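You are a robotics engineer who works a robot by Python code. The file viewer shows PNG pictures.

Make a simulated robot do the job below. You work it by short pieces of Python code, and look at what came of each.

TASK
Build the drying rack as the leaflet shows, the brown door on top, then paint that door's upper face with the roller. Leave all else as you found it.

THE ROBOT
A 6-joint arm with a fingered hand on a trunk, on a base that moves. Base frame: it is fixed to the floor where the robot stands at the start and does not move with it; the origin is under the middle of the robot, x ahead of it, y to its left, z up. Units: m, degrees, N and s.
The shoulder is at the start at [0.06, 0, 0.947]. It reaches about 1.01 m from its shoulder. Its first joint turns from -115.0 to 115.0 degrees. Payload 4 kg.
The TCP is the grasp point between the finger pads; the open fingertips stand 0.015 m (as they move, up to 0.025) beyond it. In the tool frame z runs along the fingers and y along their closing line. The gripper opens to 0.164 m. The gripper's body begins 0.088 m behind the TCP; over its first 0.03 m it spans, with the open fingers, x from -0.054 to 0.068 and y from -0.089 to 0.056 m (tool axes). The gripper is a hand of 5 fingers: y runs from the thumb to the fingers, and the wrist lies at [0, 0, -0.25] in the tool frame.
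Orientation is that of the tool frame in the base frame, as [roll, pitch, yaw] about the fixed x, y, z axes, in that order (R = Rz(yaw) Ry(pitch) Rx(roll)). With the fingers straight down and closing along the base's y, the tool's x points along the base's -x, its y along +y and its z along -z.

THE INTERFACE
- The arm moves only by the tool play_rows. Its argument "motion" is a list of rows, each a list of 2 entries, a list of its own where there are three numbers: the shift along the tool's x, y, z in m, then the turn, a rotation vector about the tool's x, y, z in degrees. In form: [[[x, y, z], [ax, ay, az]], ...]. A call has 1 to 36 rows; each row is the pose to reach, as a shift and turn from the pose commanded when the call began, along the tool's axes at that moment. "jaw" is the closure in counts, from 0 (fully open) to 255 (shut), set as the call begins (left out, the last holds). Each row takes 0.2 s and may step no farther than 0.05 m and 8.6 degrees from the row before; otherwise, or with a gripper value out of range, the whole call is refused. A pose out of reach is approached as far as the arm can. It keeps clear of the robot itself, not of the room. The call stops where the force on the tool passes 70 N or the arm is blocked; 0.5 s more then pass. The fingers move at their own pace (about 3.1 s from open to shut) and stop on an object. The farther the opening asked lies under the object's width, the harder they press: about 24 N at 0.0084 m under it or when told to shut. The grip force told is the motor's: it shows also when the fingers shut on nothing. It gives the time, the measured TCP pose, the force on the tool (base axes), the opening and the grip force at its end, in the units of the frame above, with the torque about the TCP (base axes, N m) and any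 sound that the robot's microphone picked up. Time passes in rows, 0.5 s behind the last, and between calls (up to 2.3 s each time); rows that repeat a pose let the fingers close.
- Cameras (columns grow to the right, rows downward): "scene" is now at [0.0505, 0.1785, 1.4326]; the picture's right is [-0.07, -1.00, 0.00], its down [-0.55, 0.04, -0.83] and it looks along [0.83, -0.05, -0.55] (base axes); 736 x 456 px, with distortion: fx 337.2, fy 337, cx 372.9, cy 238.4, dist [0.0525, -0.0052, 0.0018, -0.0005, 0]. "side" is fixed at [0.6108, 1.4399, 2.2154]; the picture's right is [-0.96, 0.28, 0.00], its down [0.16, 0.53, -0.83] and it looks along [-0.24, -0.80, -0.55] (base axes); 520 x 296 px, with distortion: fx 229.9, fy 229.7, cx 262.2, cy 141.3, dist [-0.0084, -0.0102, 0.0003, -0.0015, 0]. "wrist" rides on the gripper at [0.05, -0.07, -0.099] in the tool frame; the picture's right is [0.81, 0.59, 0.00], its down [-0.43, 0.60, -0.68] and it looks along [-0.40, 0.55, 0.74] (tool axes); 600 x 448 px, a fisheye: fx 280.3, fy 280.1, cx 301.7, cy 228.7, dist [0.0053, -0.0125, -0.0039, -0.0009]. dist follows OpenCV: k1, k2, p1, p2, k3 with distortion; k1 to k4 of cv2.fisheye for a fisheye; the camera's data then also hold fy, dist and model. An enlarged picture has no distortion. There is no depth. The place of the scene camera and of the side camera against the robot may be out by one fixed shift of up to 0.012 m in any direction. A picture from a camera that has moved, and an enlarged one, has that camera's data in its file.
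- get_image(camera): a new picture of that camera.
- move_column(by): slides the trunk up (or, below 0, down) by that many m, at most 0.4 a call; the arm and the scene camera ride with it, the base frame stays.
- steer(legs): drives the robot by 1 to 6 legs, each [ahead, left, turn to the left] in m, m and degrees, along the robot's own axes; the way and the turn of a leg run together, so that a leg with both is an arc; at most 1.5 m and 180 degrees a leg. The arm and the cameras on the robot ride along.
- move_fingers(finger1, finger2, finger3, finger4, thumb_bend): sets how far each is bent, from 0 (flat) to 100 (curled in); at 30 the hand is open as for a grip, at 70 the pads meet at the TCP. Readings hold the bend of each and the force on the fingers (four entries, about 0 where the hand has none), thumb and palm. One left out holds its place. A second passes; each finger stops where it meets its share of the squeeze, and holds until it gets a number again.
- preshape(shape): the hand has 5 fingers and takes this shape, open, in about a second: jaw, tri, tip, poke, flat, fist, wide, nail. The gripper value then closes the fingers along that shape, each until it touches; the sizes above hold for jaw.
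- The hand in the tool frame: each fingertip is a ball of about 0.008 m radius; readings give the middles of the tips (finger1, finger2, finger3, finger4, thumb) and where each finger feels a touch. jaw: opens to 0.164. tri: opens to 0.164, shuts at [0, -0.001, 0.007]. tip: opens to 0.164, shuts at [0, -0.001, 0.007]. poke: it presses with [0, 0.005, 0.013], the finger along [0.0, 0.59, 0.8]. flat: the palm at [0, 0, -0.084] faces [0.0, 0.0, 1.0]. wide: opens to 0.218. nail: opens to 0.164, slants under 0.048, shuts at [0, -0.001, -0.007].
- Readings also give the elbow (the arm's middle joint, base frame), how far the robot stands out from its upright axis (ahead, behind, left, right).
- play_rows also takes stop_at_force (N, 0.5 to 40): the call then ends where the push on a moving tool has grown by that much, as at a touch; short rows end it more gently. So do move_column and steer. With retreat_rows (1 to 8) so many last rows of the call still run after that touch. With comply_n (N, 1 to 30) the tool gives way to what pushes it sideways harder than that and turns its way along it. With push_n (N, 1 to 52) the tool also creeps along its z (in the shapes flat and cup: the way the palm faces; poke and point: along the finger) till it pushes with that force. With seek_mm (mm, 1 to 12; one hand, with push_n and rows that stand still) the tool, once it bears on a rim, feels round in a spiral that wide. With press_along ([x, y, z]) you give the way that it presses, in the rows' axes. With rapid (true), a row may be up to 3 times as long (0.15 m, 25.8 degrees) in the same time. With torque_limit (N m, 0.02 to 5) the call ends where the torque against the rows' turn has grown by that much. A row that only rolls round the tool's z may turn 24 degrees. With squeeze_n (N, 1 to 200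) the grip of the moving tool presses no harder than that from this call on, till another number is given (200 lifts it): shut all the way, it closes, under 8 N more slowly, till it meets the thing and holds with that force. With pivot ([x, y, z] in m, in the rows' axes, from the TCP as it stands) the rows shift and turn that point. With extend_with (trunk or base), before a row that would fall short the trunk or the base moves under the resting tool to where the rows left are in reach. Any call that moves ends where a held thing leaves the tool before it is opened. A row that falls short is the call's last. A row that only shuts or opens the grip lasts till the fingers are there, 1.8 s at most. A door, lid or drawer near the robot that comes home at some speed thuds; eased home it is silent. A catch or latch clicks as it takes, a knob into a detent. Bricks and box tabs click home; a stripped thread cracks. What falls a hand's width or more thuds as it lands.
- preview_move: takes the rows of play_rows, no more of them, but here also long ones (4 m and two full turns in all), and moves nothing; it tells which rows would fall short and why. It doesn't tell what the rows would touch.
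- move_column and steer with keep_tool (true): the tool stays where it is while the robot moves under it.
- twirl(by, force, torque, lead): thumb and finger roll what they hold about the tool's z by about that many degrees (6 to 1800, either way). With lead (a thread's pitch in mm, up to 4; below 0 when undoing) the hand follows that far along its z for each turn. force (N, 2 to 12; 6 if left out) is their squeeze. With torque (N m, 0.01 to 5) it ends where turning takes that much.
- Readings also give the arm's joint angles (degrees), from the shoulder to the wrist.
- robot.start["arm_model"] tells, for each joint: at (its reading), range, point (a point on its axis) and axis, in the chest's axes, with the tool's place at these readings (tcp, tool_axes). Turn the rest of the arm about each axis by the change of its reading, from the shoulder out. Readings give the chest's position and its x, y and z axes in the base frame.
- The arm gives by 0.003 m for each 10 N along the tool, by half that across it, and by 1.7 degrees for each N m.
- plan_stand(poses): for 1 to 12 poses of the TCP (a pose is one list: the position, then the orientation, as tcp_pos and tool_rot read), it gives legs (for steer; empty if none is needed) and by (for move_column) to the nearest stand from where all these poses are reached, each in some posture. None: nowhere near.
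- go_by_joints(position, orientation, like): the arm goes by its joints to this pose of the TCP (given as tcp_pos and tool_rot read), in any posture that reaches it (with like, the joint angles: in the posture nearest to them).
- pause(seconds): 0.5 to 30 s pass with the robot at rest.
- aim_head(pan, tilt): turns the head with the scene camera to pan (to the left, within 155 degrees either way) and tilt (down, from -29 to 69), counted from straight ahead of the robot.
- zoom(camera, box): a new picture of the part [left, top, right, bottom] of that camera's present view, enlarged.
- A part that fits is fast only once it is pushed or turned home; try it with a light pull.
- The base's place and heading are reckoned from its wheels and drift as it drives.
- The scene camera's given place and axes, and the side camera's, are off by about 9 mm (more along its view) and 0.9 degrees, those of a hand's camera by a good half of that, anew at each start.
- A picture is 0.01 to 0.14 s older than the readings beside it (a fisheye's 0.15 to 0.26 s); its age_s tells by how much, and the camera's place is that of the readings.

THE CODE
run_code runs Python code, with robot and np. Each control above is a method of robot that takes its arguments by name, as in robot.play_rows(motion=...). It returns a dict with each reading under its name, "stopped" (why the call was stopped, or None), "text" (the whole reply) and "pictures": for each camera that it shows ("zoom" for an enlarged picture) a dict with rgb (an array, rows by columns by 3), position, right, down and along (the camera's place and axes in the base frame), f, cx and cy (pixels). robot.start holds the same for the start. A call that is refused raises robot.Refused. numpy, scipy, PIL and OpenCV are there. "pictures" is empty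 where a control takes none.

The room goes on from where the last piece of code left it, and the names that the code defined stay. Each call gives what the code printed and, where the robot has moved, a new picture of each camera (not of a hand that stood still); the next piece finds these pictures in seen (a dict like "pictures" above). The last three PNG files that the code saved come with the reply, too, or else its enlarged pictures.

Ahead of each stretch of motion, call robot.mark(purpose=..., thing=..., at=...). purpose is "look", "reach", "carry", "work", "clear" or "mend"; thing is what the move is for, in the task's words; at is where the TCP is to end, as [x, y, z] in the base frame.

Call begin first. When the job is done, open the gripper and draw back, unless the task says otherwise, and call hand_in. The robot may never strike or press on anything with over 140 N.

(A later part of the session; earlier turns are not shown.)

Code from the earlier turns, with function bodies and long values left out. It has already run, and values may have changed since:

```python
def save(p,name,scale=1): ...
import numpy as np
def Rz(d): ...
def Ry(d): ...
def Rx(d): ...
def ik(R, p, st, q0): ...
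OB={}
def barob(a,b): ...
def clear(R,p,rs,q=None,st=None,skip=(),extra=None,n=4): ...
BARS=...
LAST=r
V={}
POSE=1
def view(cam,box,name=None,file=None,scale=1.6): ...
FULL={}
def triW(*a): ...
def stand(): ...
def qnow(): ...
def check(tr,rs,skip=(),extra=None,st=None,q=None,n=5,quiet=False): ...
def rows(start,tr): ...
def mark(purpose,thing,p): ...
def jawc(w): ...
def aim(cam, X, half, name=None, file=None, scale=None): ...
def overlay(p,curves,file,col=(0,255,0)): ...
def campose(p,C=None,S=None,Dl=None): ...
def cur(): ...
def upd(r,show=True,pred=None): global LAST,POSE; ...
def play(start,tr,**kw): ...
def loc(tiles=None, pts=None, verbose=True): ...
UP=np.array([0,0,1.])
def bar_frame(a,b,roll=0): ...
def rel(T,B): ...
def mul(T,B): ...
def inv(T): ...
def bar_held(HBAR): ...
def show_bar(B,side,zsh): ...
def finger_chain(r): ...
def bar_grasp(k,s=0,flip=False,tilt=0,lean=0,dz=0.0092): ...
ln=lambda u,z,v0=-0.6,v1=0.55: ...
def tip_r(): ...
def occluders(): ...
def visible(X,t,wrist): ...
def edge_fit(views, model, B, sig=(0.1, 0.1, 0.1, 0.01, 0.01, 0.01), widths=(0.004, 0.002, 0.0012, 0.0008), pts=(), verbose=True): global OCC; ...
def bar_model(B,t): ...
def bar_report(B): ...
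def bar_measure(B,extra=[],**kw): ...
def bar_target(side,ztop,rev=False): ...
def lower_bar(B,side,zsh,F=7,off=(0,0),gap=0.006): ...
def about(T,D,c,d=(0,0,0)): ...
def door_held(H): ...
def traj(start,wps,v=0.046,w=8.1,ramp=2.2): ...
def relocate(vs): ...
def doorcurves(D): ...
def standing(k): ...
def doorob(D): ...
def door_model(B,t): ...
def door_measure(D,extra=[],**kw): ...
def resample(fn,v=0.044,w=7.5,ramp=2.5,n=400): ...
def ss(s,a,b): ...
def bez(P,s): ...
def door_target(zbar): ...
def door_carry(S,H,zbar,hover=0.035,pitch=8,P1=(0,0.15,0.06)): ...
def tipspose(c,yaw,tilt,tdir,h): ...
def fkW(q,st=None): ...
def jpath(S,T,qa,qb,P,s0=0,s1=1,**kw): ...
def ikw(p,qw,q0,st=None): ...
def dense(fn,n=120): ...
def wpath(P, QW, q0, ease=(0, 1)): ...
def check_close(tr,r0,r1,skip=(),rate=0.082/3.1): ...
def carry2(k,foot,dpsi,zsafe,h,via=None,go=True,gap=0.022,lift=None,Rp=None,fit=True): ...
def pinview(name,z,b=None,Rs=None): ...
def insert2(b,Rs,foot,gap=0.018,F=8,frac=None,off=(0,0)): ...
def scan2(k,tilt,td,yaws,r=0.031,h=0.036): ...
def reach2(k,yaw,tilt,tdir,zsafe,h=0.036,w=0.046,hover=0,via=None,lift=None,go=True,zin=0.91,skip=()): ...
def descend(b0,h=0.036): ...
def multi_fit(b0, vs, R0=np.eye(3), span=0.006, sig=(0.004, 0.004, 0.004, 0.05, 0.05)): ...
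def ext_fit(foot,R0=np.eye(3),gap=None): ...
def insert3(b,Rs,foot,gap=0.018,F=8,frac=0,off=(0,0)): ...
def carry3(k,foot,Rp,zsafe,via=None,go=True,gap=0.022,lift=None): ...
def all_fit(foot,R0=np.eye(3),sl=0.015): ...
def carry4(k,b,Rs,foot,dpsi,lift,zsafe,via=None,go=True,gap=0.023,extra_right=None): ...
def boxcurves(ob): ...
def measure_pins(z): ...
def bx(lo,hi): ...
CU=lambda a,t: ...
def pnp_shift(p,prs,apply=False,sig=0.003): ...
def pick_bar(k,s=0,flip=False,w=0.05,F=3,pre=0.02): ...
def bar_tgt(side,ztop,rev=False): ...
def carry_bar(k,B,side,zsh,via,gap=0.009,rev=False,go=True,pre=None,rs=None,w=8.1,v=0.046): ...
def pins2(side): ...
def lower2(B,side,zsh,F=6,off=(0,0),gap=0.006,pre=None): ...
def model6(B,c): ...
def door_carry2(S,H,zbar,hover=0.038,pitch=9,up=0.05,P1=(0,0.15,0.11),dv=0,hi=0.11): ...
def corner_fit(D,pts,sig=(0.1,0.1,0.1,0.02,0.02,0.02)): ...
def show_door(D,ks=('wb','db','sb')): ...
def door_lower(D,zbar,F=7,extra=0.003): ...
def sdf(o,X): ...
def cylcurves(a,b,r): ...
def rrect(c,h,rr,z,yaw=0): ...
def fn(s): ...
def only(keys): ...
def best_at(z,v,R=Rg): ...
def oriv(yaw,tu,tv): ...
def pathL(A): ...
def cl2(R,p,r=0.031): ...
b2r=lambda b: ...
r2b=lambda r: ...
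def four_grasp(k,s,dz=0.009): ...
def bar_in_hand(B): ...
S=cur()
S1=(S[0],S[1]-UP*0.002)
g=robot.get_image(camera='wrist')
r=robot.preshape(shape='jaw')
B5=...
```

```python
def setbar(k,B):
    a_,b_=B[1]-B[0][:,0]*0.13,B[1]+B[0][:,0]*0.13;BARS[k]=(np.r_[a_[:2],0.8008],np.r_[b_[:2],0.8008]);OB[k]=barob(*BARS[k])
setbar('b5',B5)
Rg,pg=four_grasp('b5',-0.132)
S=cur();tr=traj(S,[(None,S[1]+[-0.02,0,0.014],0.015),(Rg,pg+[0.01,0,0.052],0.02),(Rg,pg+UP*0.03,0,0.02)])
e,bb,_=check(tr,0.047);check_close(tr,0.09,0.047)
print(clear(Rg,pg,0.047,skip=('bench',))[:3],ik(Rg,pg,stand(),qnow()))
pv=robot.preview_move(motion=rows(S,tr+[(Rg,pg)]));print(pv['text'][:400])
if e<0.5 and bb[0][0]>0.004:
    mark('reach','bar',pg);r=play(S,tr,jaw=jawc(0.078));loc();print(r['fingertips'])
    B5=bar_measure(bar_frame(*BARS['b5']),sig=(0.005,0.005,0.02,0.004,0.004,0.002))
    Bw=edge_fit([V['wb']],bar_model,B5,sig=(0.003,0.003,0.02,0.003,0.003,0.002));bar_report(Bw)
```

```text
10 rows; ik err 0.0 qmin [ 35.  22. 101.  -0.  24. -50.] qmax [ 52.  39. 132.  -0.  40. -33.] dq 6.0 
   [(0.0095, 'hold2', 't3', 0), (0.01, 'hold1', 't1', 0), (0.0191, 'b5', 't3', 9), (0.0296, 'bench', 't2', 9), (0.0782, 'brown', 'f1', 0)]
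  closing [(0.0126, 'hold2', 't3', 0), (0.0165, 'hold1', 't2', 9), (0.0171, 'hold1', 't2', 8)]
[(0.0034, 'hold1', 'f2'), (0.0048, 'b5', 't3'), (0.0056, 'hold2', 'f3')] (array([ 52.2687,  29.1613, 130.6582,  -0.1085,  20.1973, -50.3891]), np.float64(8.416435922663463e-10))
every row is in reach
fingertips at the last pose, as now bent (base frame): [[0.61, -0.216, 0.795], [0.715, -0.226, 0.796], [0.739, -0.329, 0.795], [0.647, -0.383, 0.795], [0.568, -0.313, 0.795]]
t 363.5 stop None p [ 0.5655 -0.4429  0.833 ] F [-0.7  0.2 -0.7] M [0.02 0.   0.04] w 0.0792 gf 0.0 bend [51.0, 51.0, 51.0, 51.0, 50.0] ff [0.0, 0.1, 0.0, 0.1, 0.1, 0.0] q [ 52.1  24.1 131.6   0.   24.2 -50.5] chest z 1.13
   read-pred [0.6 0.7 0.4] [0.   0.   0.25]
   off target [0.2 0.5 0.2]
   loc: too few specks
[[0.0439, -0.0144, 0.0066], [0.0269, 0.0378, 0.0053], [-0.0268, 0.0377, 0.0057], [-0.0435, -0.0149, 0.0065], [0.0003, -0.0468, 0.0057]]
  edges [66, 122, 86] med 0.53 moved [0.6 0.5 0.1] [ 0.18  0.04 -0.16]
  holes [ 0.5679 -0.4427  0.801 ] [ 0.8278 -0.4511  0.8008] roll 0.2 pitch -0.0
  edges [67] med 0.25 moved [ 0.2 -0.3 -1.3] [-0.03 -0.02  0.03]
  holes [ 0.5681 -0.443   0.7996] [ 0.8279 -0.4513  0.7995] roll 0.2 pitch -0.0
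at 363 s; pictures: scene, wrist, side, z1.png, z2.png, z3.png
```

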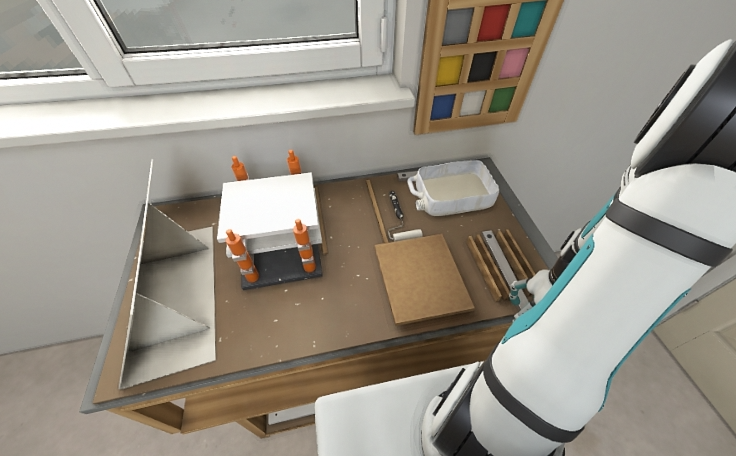

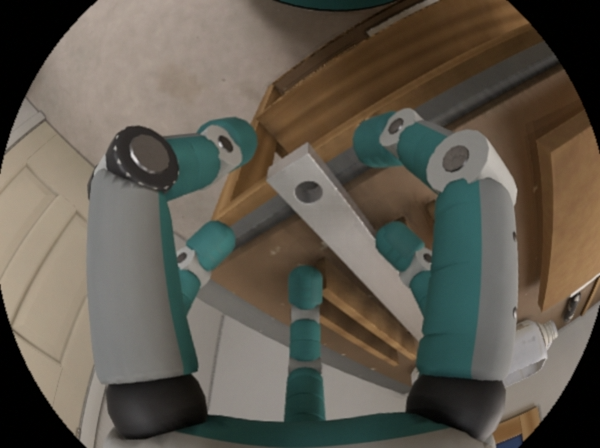

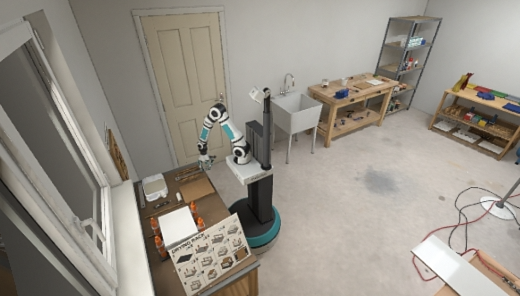

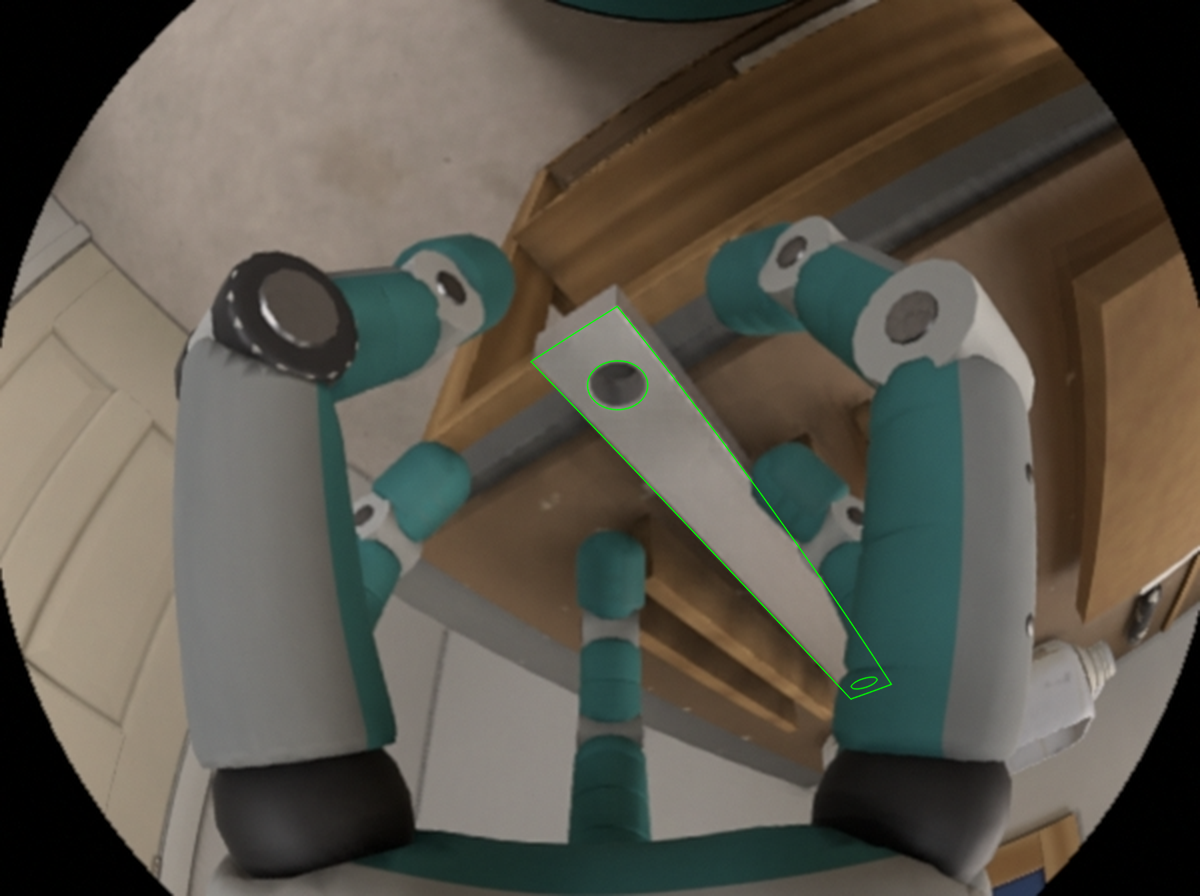

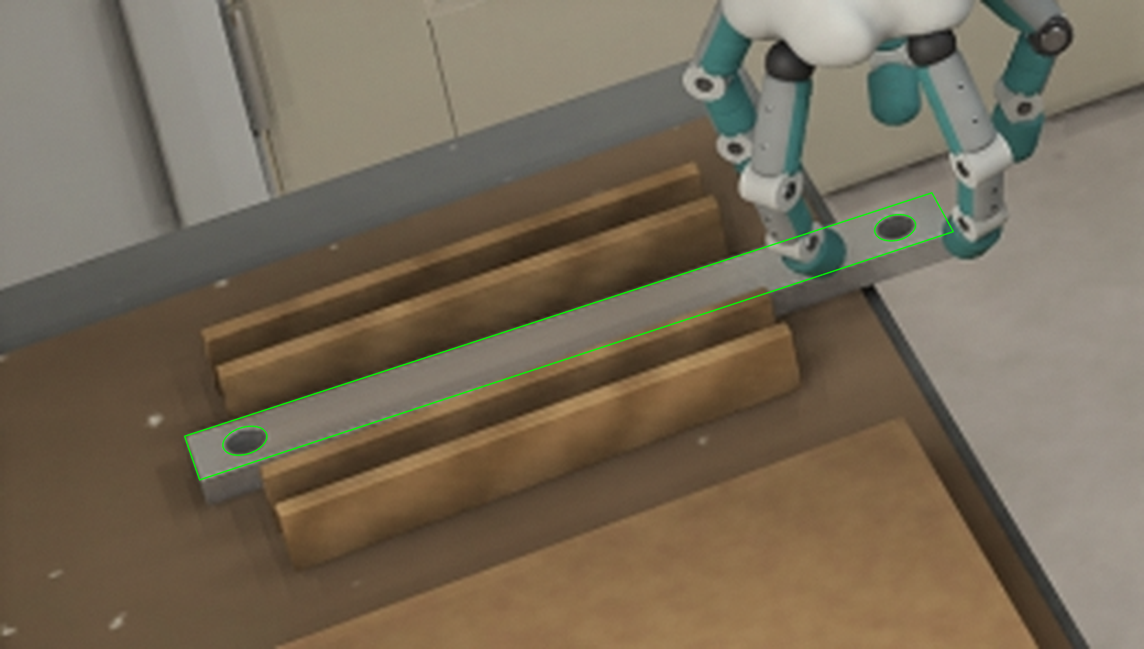

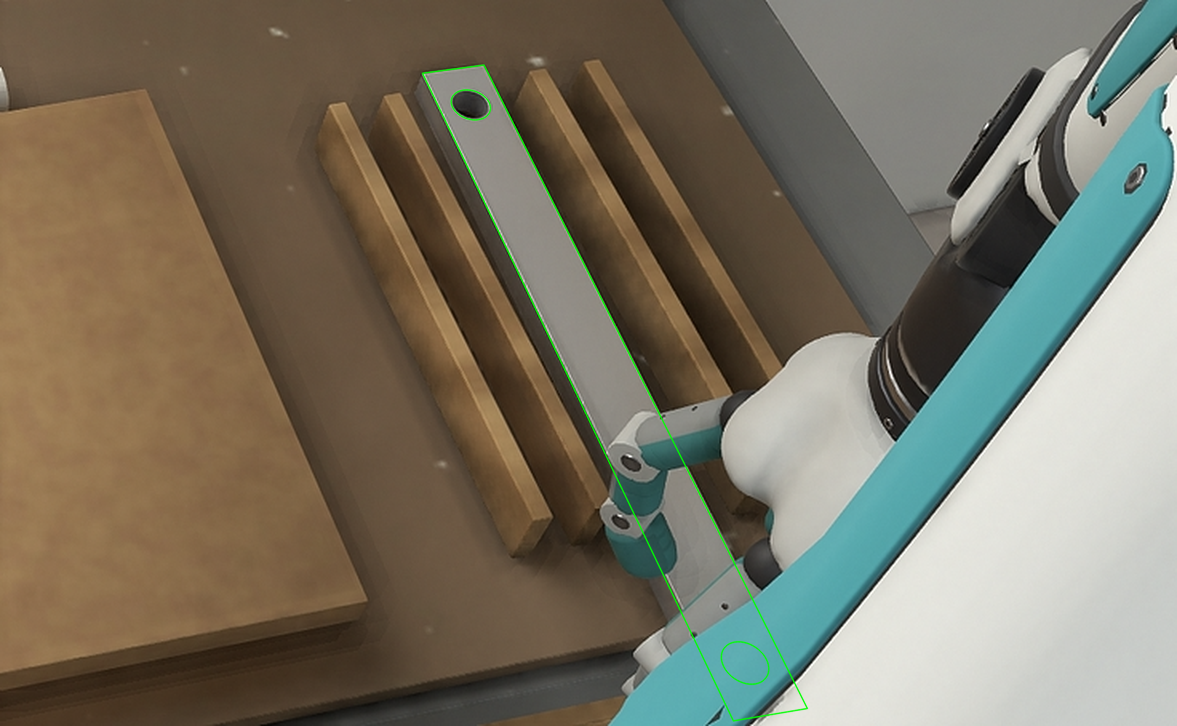

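```python
setbar('b5',Bw)
Rg,pg=four_grasp('b5',-0.134);pg=pg-UP*0.001
S=cur();tr=traj(S,[(Rg,pg+UP*0.02,0.006,0.008),(Rg,pg-UP*0.003,0,0.005)],ramp=1)
r=play(S,tr,stop_at_force=3);print(cur()[1]-pg)
if abs(cur()[1][2]-pg[2])<0.0045:
    S=cur();r=play(S,[S]*3,jaw=255,squeeze_n=200);print(r['fingertips'])
    Bw=bar_in_hand(bar_frame(*BARS['b5']))
    view('wrist',[470,60,600,330],'wriser','z2.png',1.5)
```

```text
t 365.6 stop stopped in row 8: the force on the tool changed by as much as was asked; the commanded pose now lies on the row's line, as far along as the tool got p [ 0.565  -0.4434  0.8037] F [-0.2 -0.   0.3] M [ 0.04 -0.02  0.  ] w 0.0794 gf 0.1 bend [51.0, 51.0, 51.0, 51.0, 50.0] ff [0.0, 0.0, 0.0, 0.1, 0.1, 0.0] q [ 52.5  28.9 130.7   0.8  20.6 -51.2] chest z 1.13
   >> ["stopped in row 8: the force on the tool changed by as much as was asked; the commanded pose now lies on the row's line, as far along as the tool got"]
   off target [ 0.9 -0.5  4.9]
[ 0.0009 -0.0005  0.0019]
t 368.5 stop None p [ 0.5655 -0.4433  0.8034] F [-0.2 -0.  -0.1] M [0.01 0.03 0.04] w 0.036 gf 23.8 bend [66.0, 64.0, 63.0, 65.0, 63.0] ff [18.8, 11.2, 12.1, 17.6, 8.4, 0.0] q [ 52.4  29.1 130.5   0.7  20.6 -51.1] chest z 1.1299
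   read-pred [ 1.5 -0.1 -0.6] [0.04 0.08 0.01]
   >> ['mean force: [0.2, -0.05, 1.04]', 'touch: [[0.013, -0.001, 0.0057], [0.0122, 0.0164, 0.0019], [-0.0143, 0.0169, 0.0038], [-0.0153, -0.003, 0.0039], [0.0003, -0.0111, 0.0027]]']
   off target [ 0.5  0.1 -0.4]
[[0.0181, -0.0012, 0.0054], [0.0176, 0.0162, 0.0022], [-0.0199, 0.0176, 0.0029], [-0.0198, -0.0022, 0.0038], [0.0006, -0.0162, 0.0038]]
  edges [35] med 0.32 moved [ 2.5 -1.1 -1.9] [-0.91 -0.43  0.39]
   tip in bar frame [-136.1   19.8    0.6]
   tip in bar frame [-118.7   19.1    3.6]
   tip in bar frame [-117.5  -18.4    2.1]
   tip in bar frame [-137.3  -18.2    1.3]
   tip in bar frame [-151.2    2.3    1.9]
  holes [ 0.5705 -0.445   0.7979] [ 0.8304 -0.4515  0.7998] roll -0.9 pitch 0.4
at 368 s; pictures: scene, wrist, side, z1.png, z2.png
```

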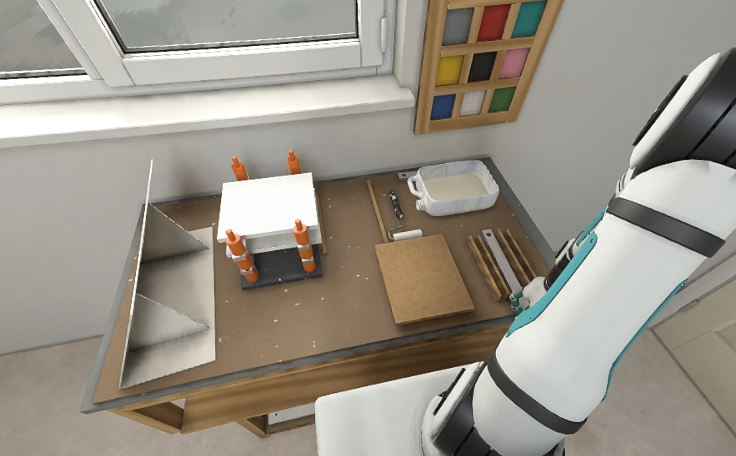

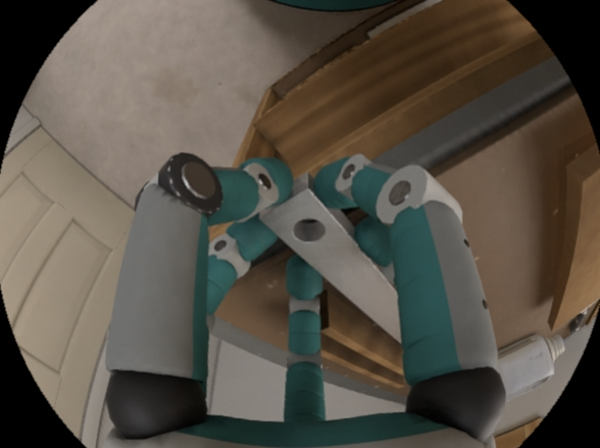

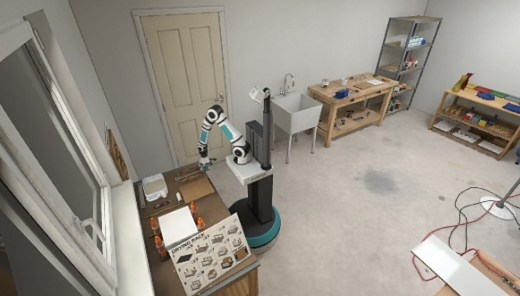

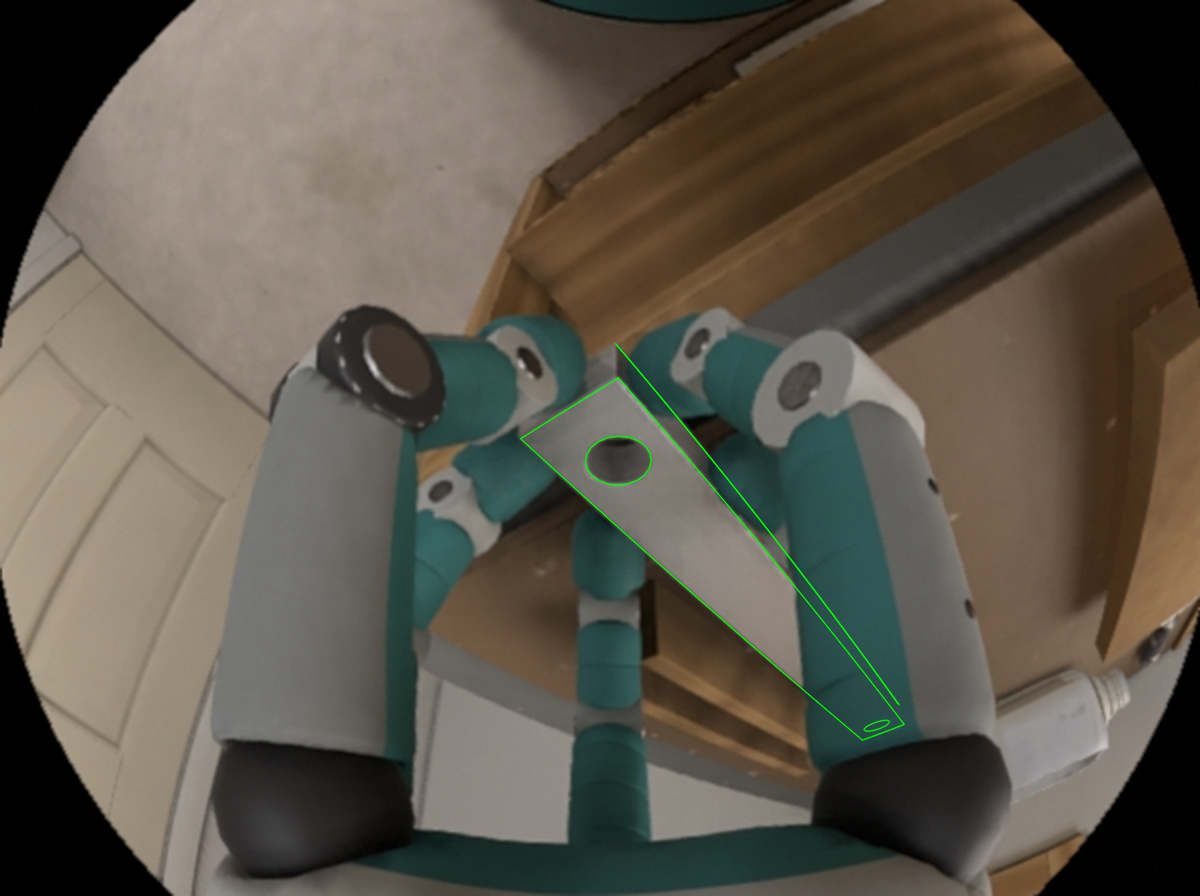

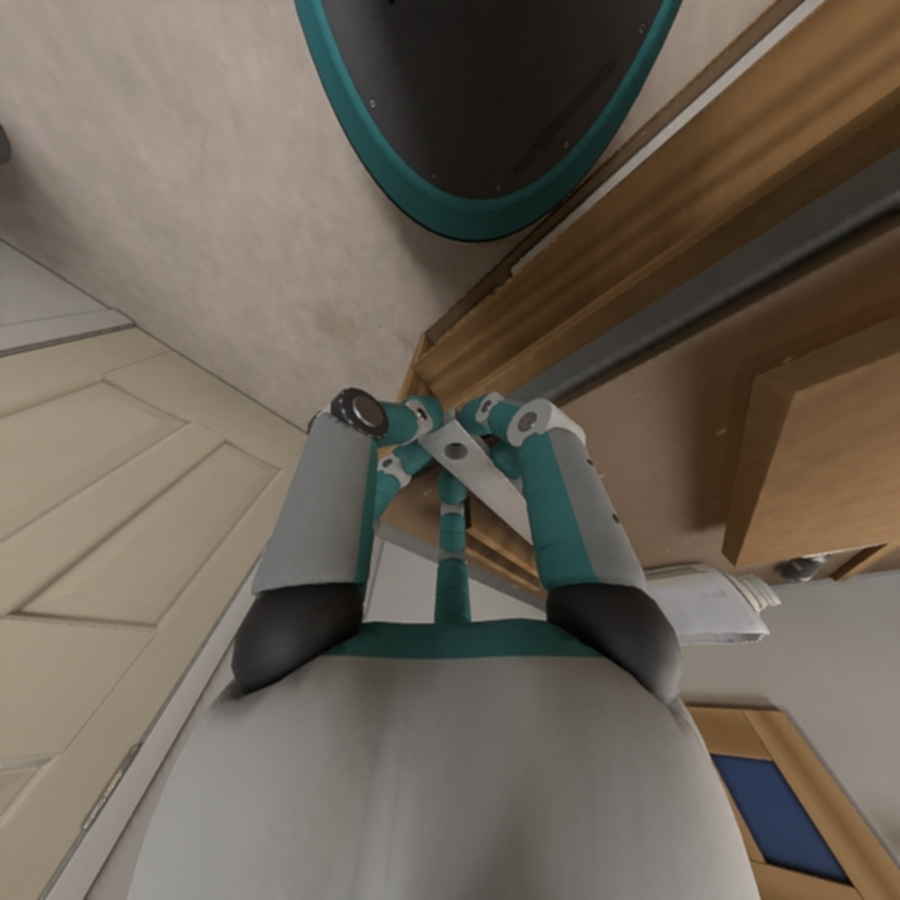

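```python
S=cur();piv=S[1]+S[0][:,2]*0.004
mark('carry','bar',[0.815,0.227,0.985])
tr=[about(S,Ry(-4*a),piv,UP*0.03*a) for a in (0.08,0.22,0.4,0.6,0.78,0.92,1)]
r=play(S,tr);print(r['fingertips'])
aim('side',np.array([0.7,-0.455,0.82]),0.22,'db','z2.png');aim('scene',np.array([0.7,-0.455,0.82]),0.22,'sb','z3.png')
```

```text
t 370.3 stop None p [ 0.5655 -0.4435  0.8342] F [ 0.3  0.  -2.3] M [0.01 0.12 0.05] w 0.0356 gf 24.1 bend [67.0, 64.0, 63.0, 64.0, 63.0] ff [29.4, 21.7, 23.5, 27.5, 12.5, 0.2] q [ 54.6  22.9 133.1   9.6  22.  -61.6] chest z 1.13
   read-pred [ 0.7 -0.6  2.2] [-0.   -0.06  0.19]
   >> ['touch: [[0.013, -0.0017, 0.0051], [0.0131, 0.0151, 0.0054], [-0.0149, 0.0162, 0.0044], [-0.0152, -0.0087, 0.0054], [0.0002, -0.0091, 0.0019]]']
   off target [ 0.3 -0.2  0.9]
[[0.0171, -0.0016, 0.0052], [0.0172, 0.0153, 0.0021], [-0.0198, 0.0154, 0.0034], [-0.0195, -0.0093, 0.0054], [0.0005, -0.0146, 0.0025]]
at 370 s; pictures: scene, wrist, side, z2.png, z3.png
```

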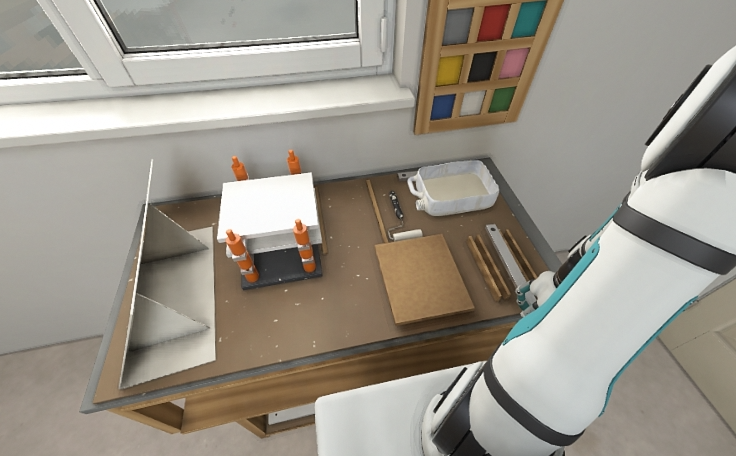

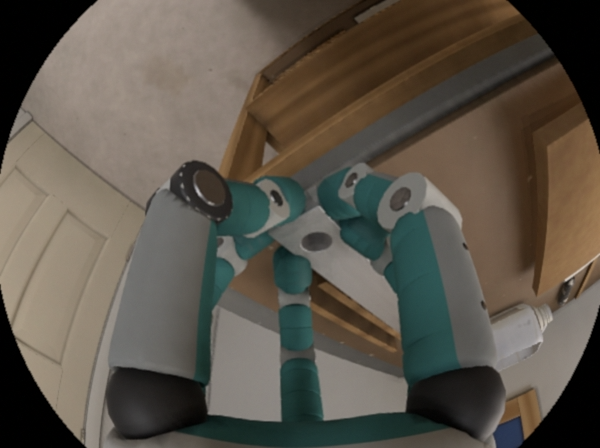

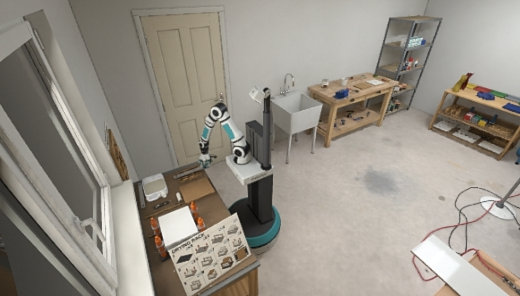

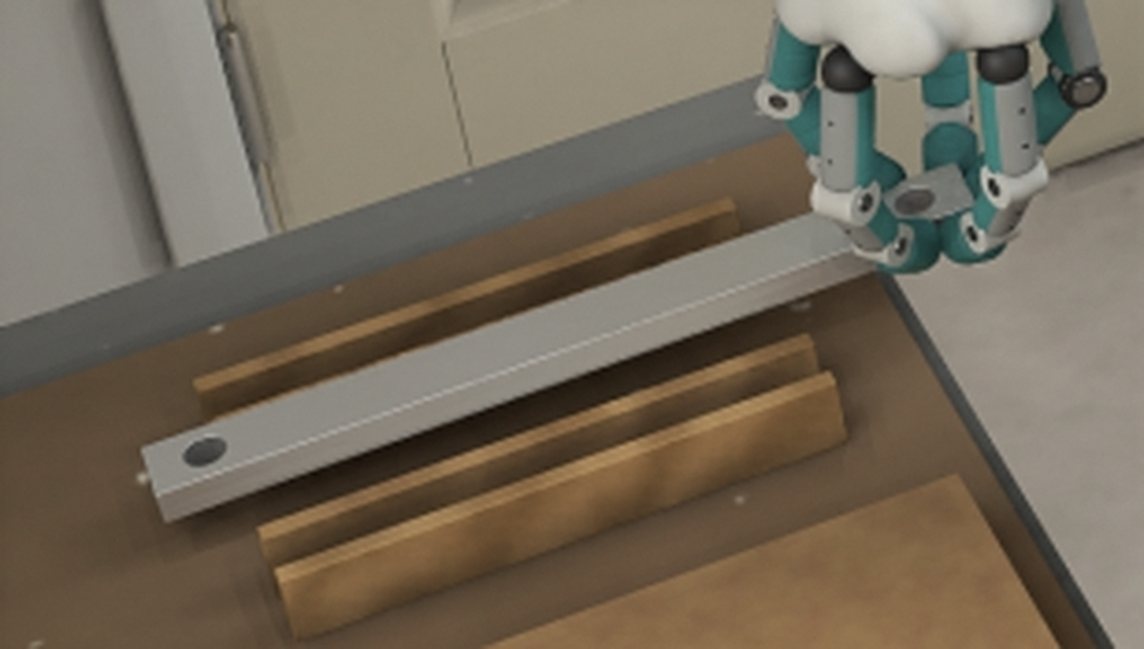

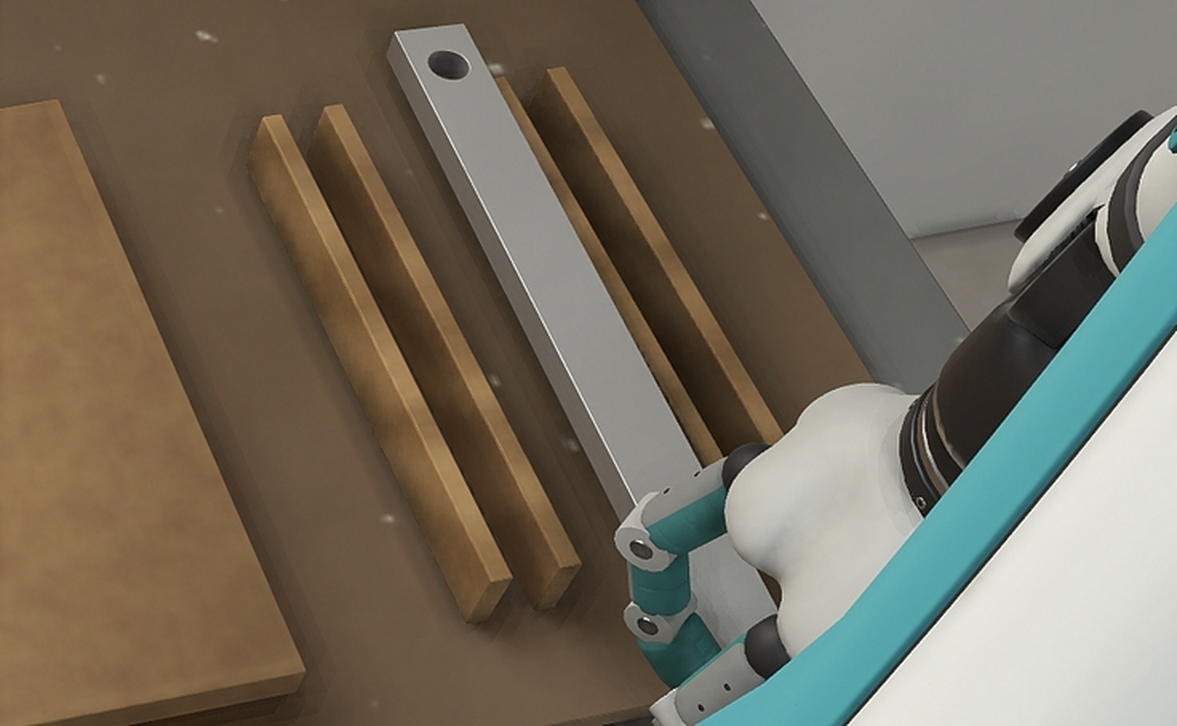

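```python
FULL.pop(('wrist',POSE),None)
Bg=bar_frame([0.5735,-0.443,0.829],[0.8335,-0.447,0.826])
B5=bar_measure(Bg,widths=(0.008,0.004,0.002,0.001))
H=rel(cur(),B5)
for t in LAST['fingertips']: print('   tip in bar frame',(((np.array(t)-H[1])@H[0])*1000).round(1))
view('wrist',[240,150,400,310],None,'z1.png',1.5)
```

```text
edges [34, 136, 32] med 0.52 moved [ 1.9 -0.   5.7] [-2.99 -0.02  0.6 ]
  holes [ 0.5755 -0.4444  0.8347] [ 0.8355 -0.4457  0.8317] roll -3.0 pitch -0.7
   tip in bar frame [-140.7   18.3   -4.8]
   tip in bar frame [-124.1   17.7   -0.4]
   tip in bar frame [-124.8  -19.1   -3.9]
   tip in bar frame [-149.3  -18.    -7.9]
   tip in bar frame [-154.3    2.    -4.2]
at 370 s; pictures: z2.png, z3.png, z1.png
```

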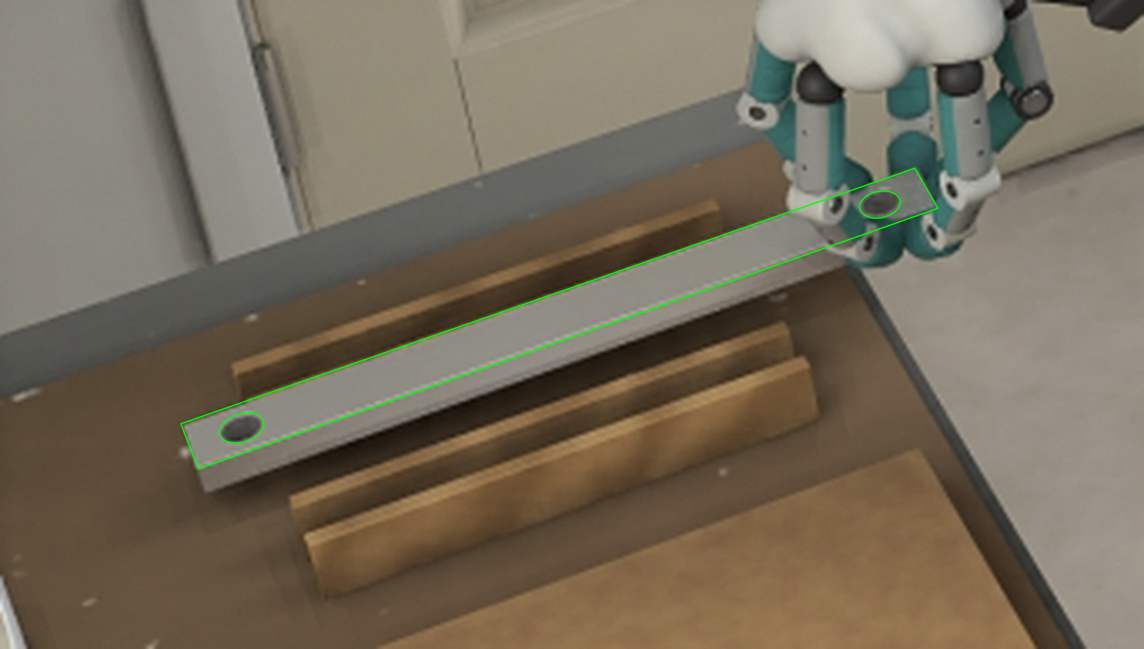

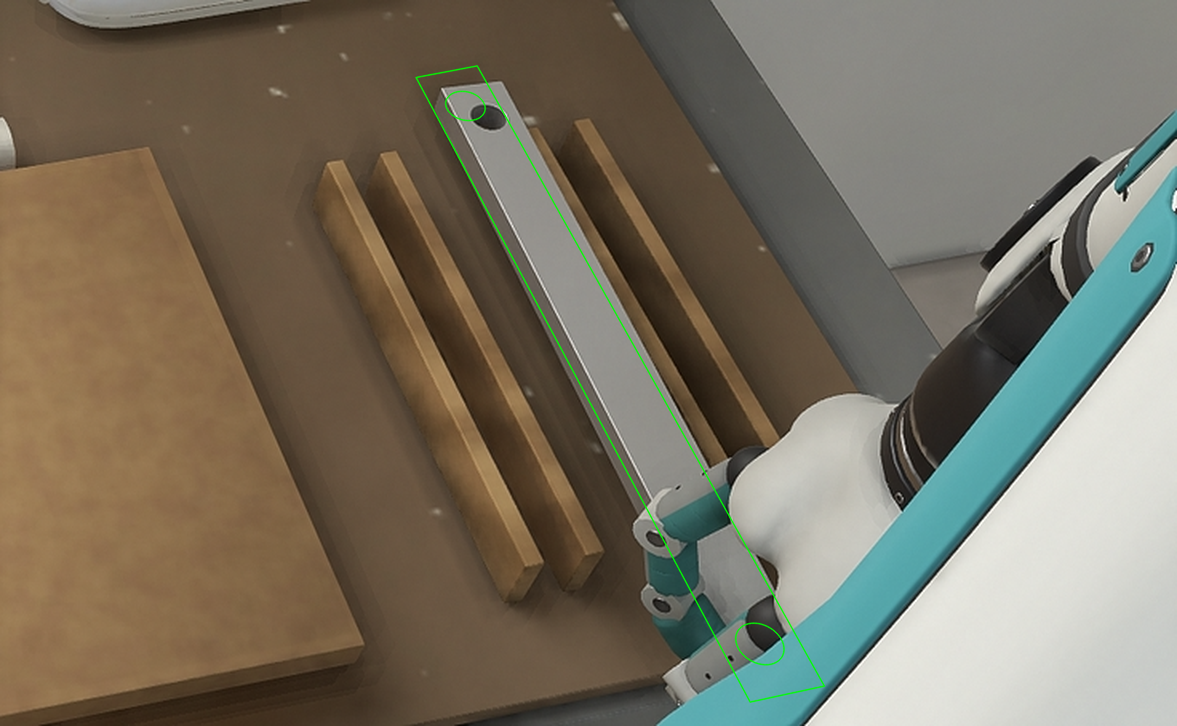

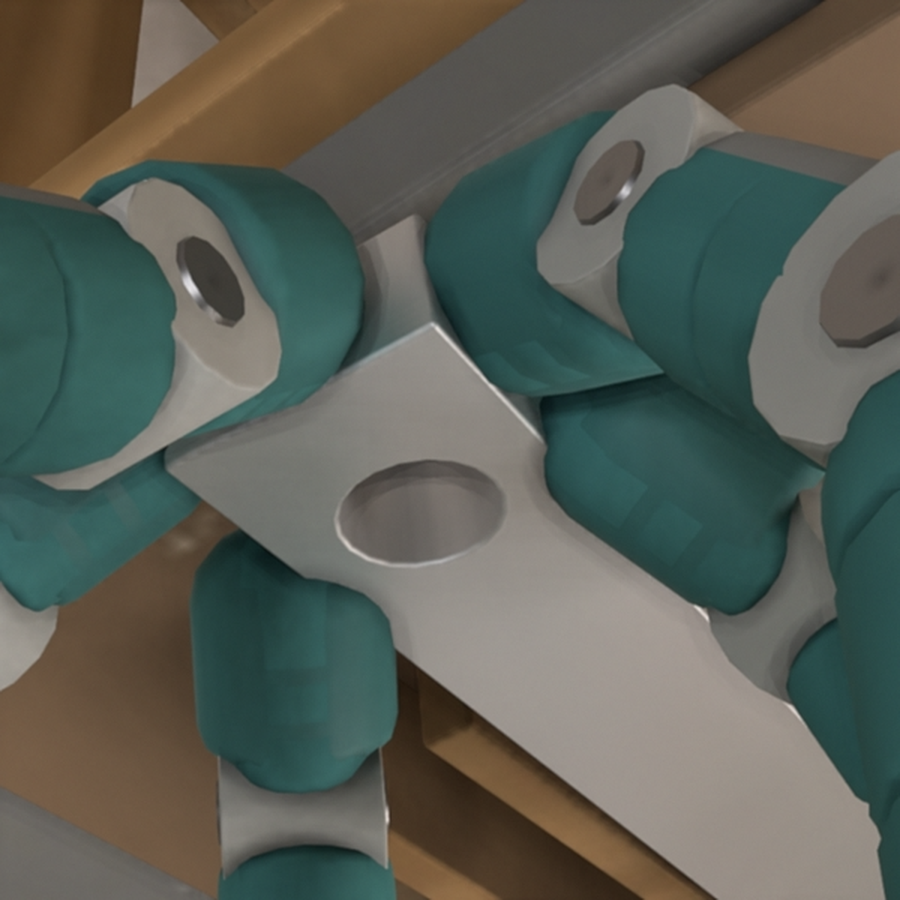

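```python
far=triW(('db',(240,428)),('sb',(489,117)));print(far)
far=far[0] if isinstance(far,tuple) else far
Bg=bar_frame([0.5745,-0.4465,0.832],far,roll=0)
B5=bar_measure(Bg,widths=(0.003,0.002,0.001))
```

```text
(array([ 0.8352, -0.4598,  0.8204]), array([0.0005, 0.0005]))
  edges [23, 136, 98] med 0.51 moved [0.5 0.3 1.1] [-1.86  0.24  0.04]
  holes [ 0.5757 -0.4464  0.8336] [ 0.8351 -0.4595  0.821 ] roll -1.9 pitch -2.8
at 370 s; pictures: z1.png, z2.png, z3.png
```

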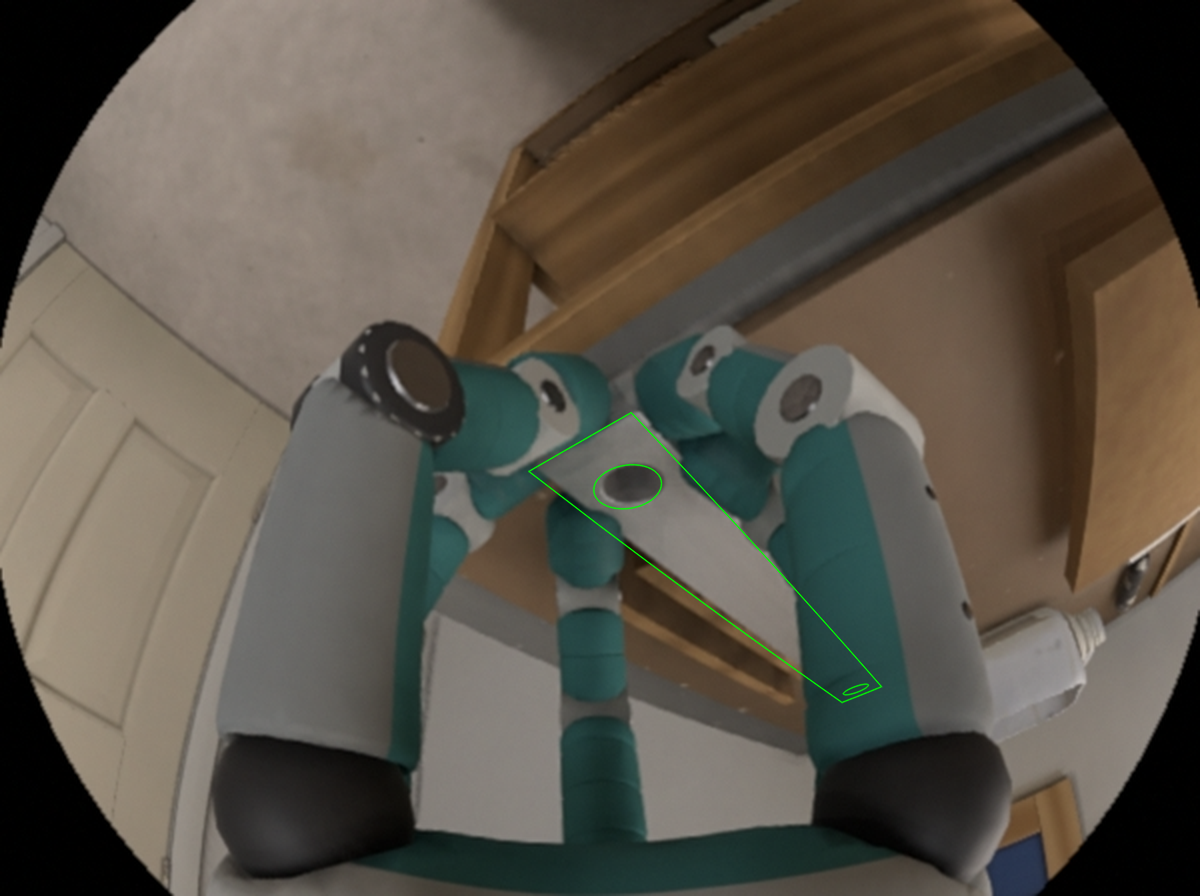

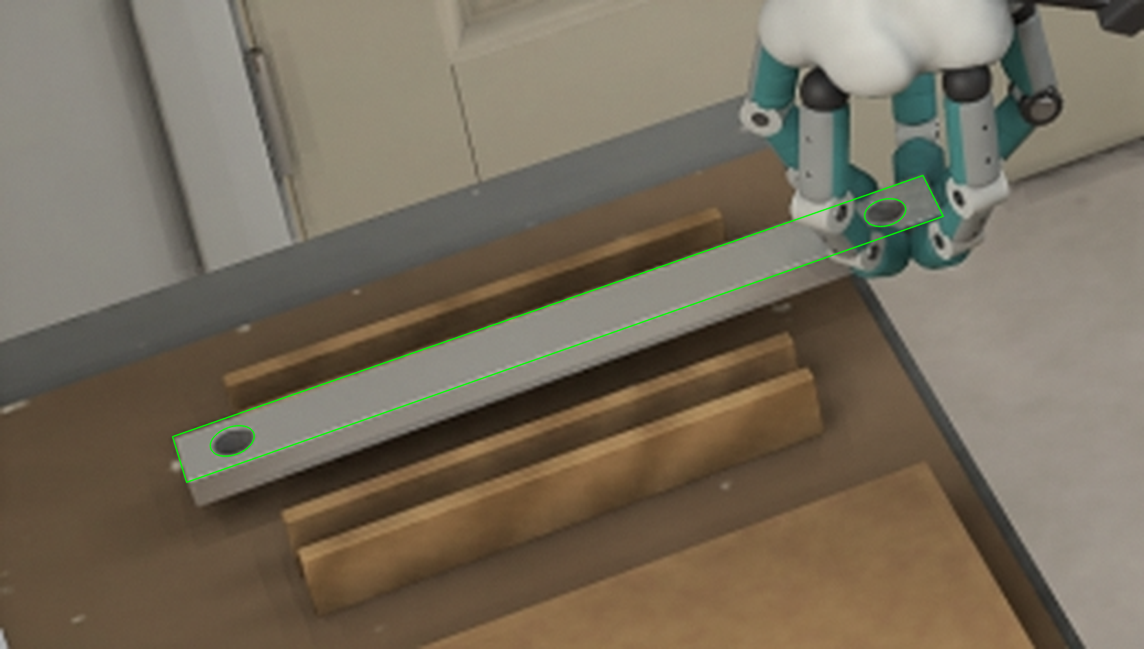

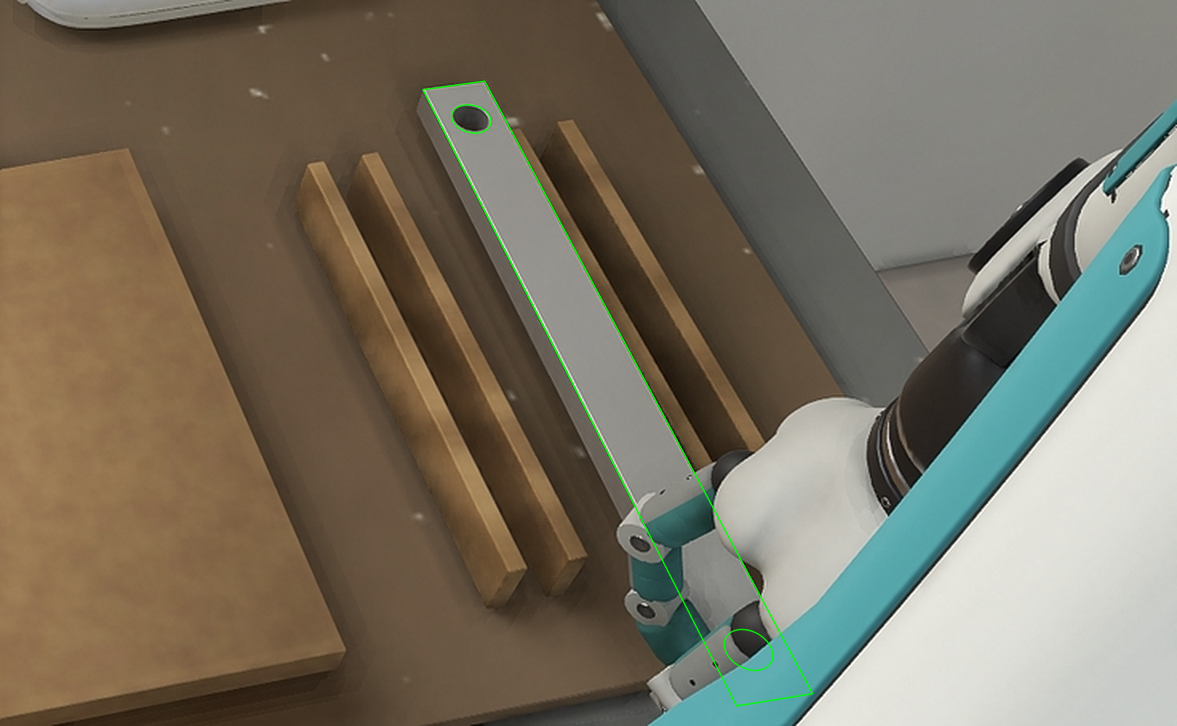

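```python
S=cur();H=rel(S,B5);piv=B5[1]-B5[0][:,0]*0.13
T1=about(S,Ry(-4),piv,UP*0.024)
Bt=bar_frame([0.63,-0.255,0.8358],[0.89,-0.255,0.8358]);Bt=(Bt[0]@Rx(-1.9),Bt[1]);Bt=about(Bt,Ry(-0.5),np.array([0.63,-0.255,0.8358]));T=mul(Bt,inv(H))
tr=traj(S,[(T1[0],T1[1],0.004,0.008),(Rz(2.5)@T1[0],[0.595,-0.32,T1[1][2]],0.04,0.025),(T[0],T[1]+UP*0.012,0.008,0.025),(T[0],T[1]+UP*0.001,0,0.006)],w=2)
ob=OB.pop('b5');e,bb,_=check(tr[4:],0.022,extra=bar_held(H),skip=('brown',))
print(robot.preview_move(motion=rows(S,tr))['text'][:200])
q=qnow()
for T_ in tr:
    q,_e=ik(*T_,stand(),q);Bq=mul(T_,H);print(T_[1].round(3),q.round(0),(Bq[1]+Bq[0]@[0.15,0,-0.014]).round(3))
```

```text
13 rows; ik err 5.6 qmin [ 24.  12. 136.  14.  13. -71.] qmax [ 56.  18. 147.  20.  22. -38.] dq 7.0 
   [(0.01, 'roller', 'held', 12), (0.0268, 'hold1', 'held', 2), (0.0308, 'bench', 't5', 12), (0.0347, 'hold2', 'held', 0), (0.0436, 'tray', 'held', 6)]
would fall short: row 11, 12, 13, 14, 15, 16, 17 (row 11: joint 3 at its end (1 is at the shoulder); short by 0.025 m and 0.0 degrees; the last pose is in reach with the trunk moved by 0.05 m; with ex
[ 0.566 -0.444  0.836] [ 55.  23. 133.  10.  22. -62.] [ 0.854 -0.461  0.809]
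[ 0.566 -0.444  0.841] [ 55.  22. 134.  12.  22. -64.] [ 0.855 -0.461  0.819]
[ 0.566 -0.444  0.849] [ 56.  21. 134.  15.  22. -68.] [ 0.855 -0.461  0.834]
[ 0.566 -0.443  0.855] [ 56.  20. 135.  17.  23. -70.] [ 0.856 -0.46   0.845]
[ 0.568 -0.435  0.857] [ 56.  18. 136.  18.  22. -71.] [ 0.858 -0.451  0.849]
[ 0.572 -0.415  0.858] [ 53.  17. 138.  19.  21. -69.] [ 0.862 -0.43   0.85 ]
[ 0.578 -0.392  0.858] [ 50.  16. 141.  19.  20. -67.] [ 0.868 -0.404  0.85 ]
[ 0.584 -0.368  0.858] [ 46.  14. 143.  20.  19. -65.] [ 0.874 -0.378  0.85 ]
[ 0.589 -0.344  0.858] [ 43.  13. 145.  20.  17. -62.] [ 0.88  -0.351  0.85 ]
[ 0.596 -0.321  0.857] [ 38.  12. 147.  20.  16. -58.] [ 0.886 -0.326  0.848]
[ 0.603 -0.298  0.854] [ 34.  12. 147.  18.  16. -52.] [ 0.894 -0.302  0.845]
[ 0.611 -0.275  0.851] [ 29.  13. 147.  16.  16. -45.] [ 0.902 -0.278  0.841]
[ 0.617 -0.259  0.849] [ 25.  13. 147.  14.  15. -40.] [ 0.908 -0.262  0.837]
[ 0.62  -0.253  0.846] [ 24.  14. 147.  14.  15. -38.] [ 0.91  -0.256  0.835]
[ 0.62  -0.253  0.842] [ 24.  15. 147.  15.  14. -39.] [ 0.91  -0.255  0.83 ]
[ 0.62  -0.253  0.838] [ 24.  16. 147.  16.  13. -40.] [ 0.91  -0.255  0.827]
[ 0.62  -0.253  0.837] [ 24.  16. 147.  16.  13. -41.] [ 0.91  -0.255  0.825]
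at 370 s; pictures: scene, wrist, side
```

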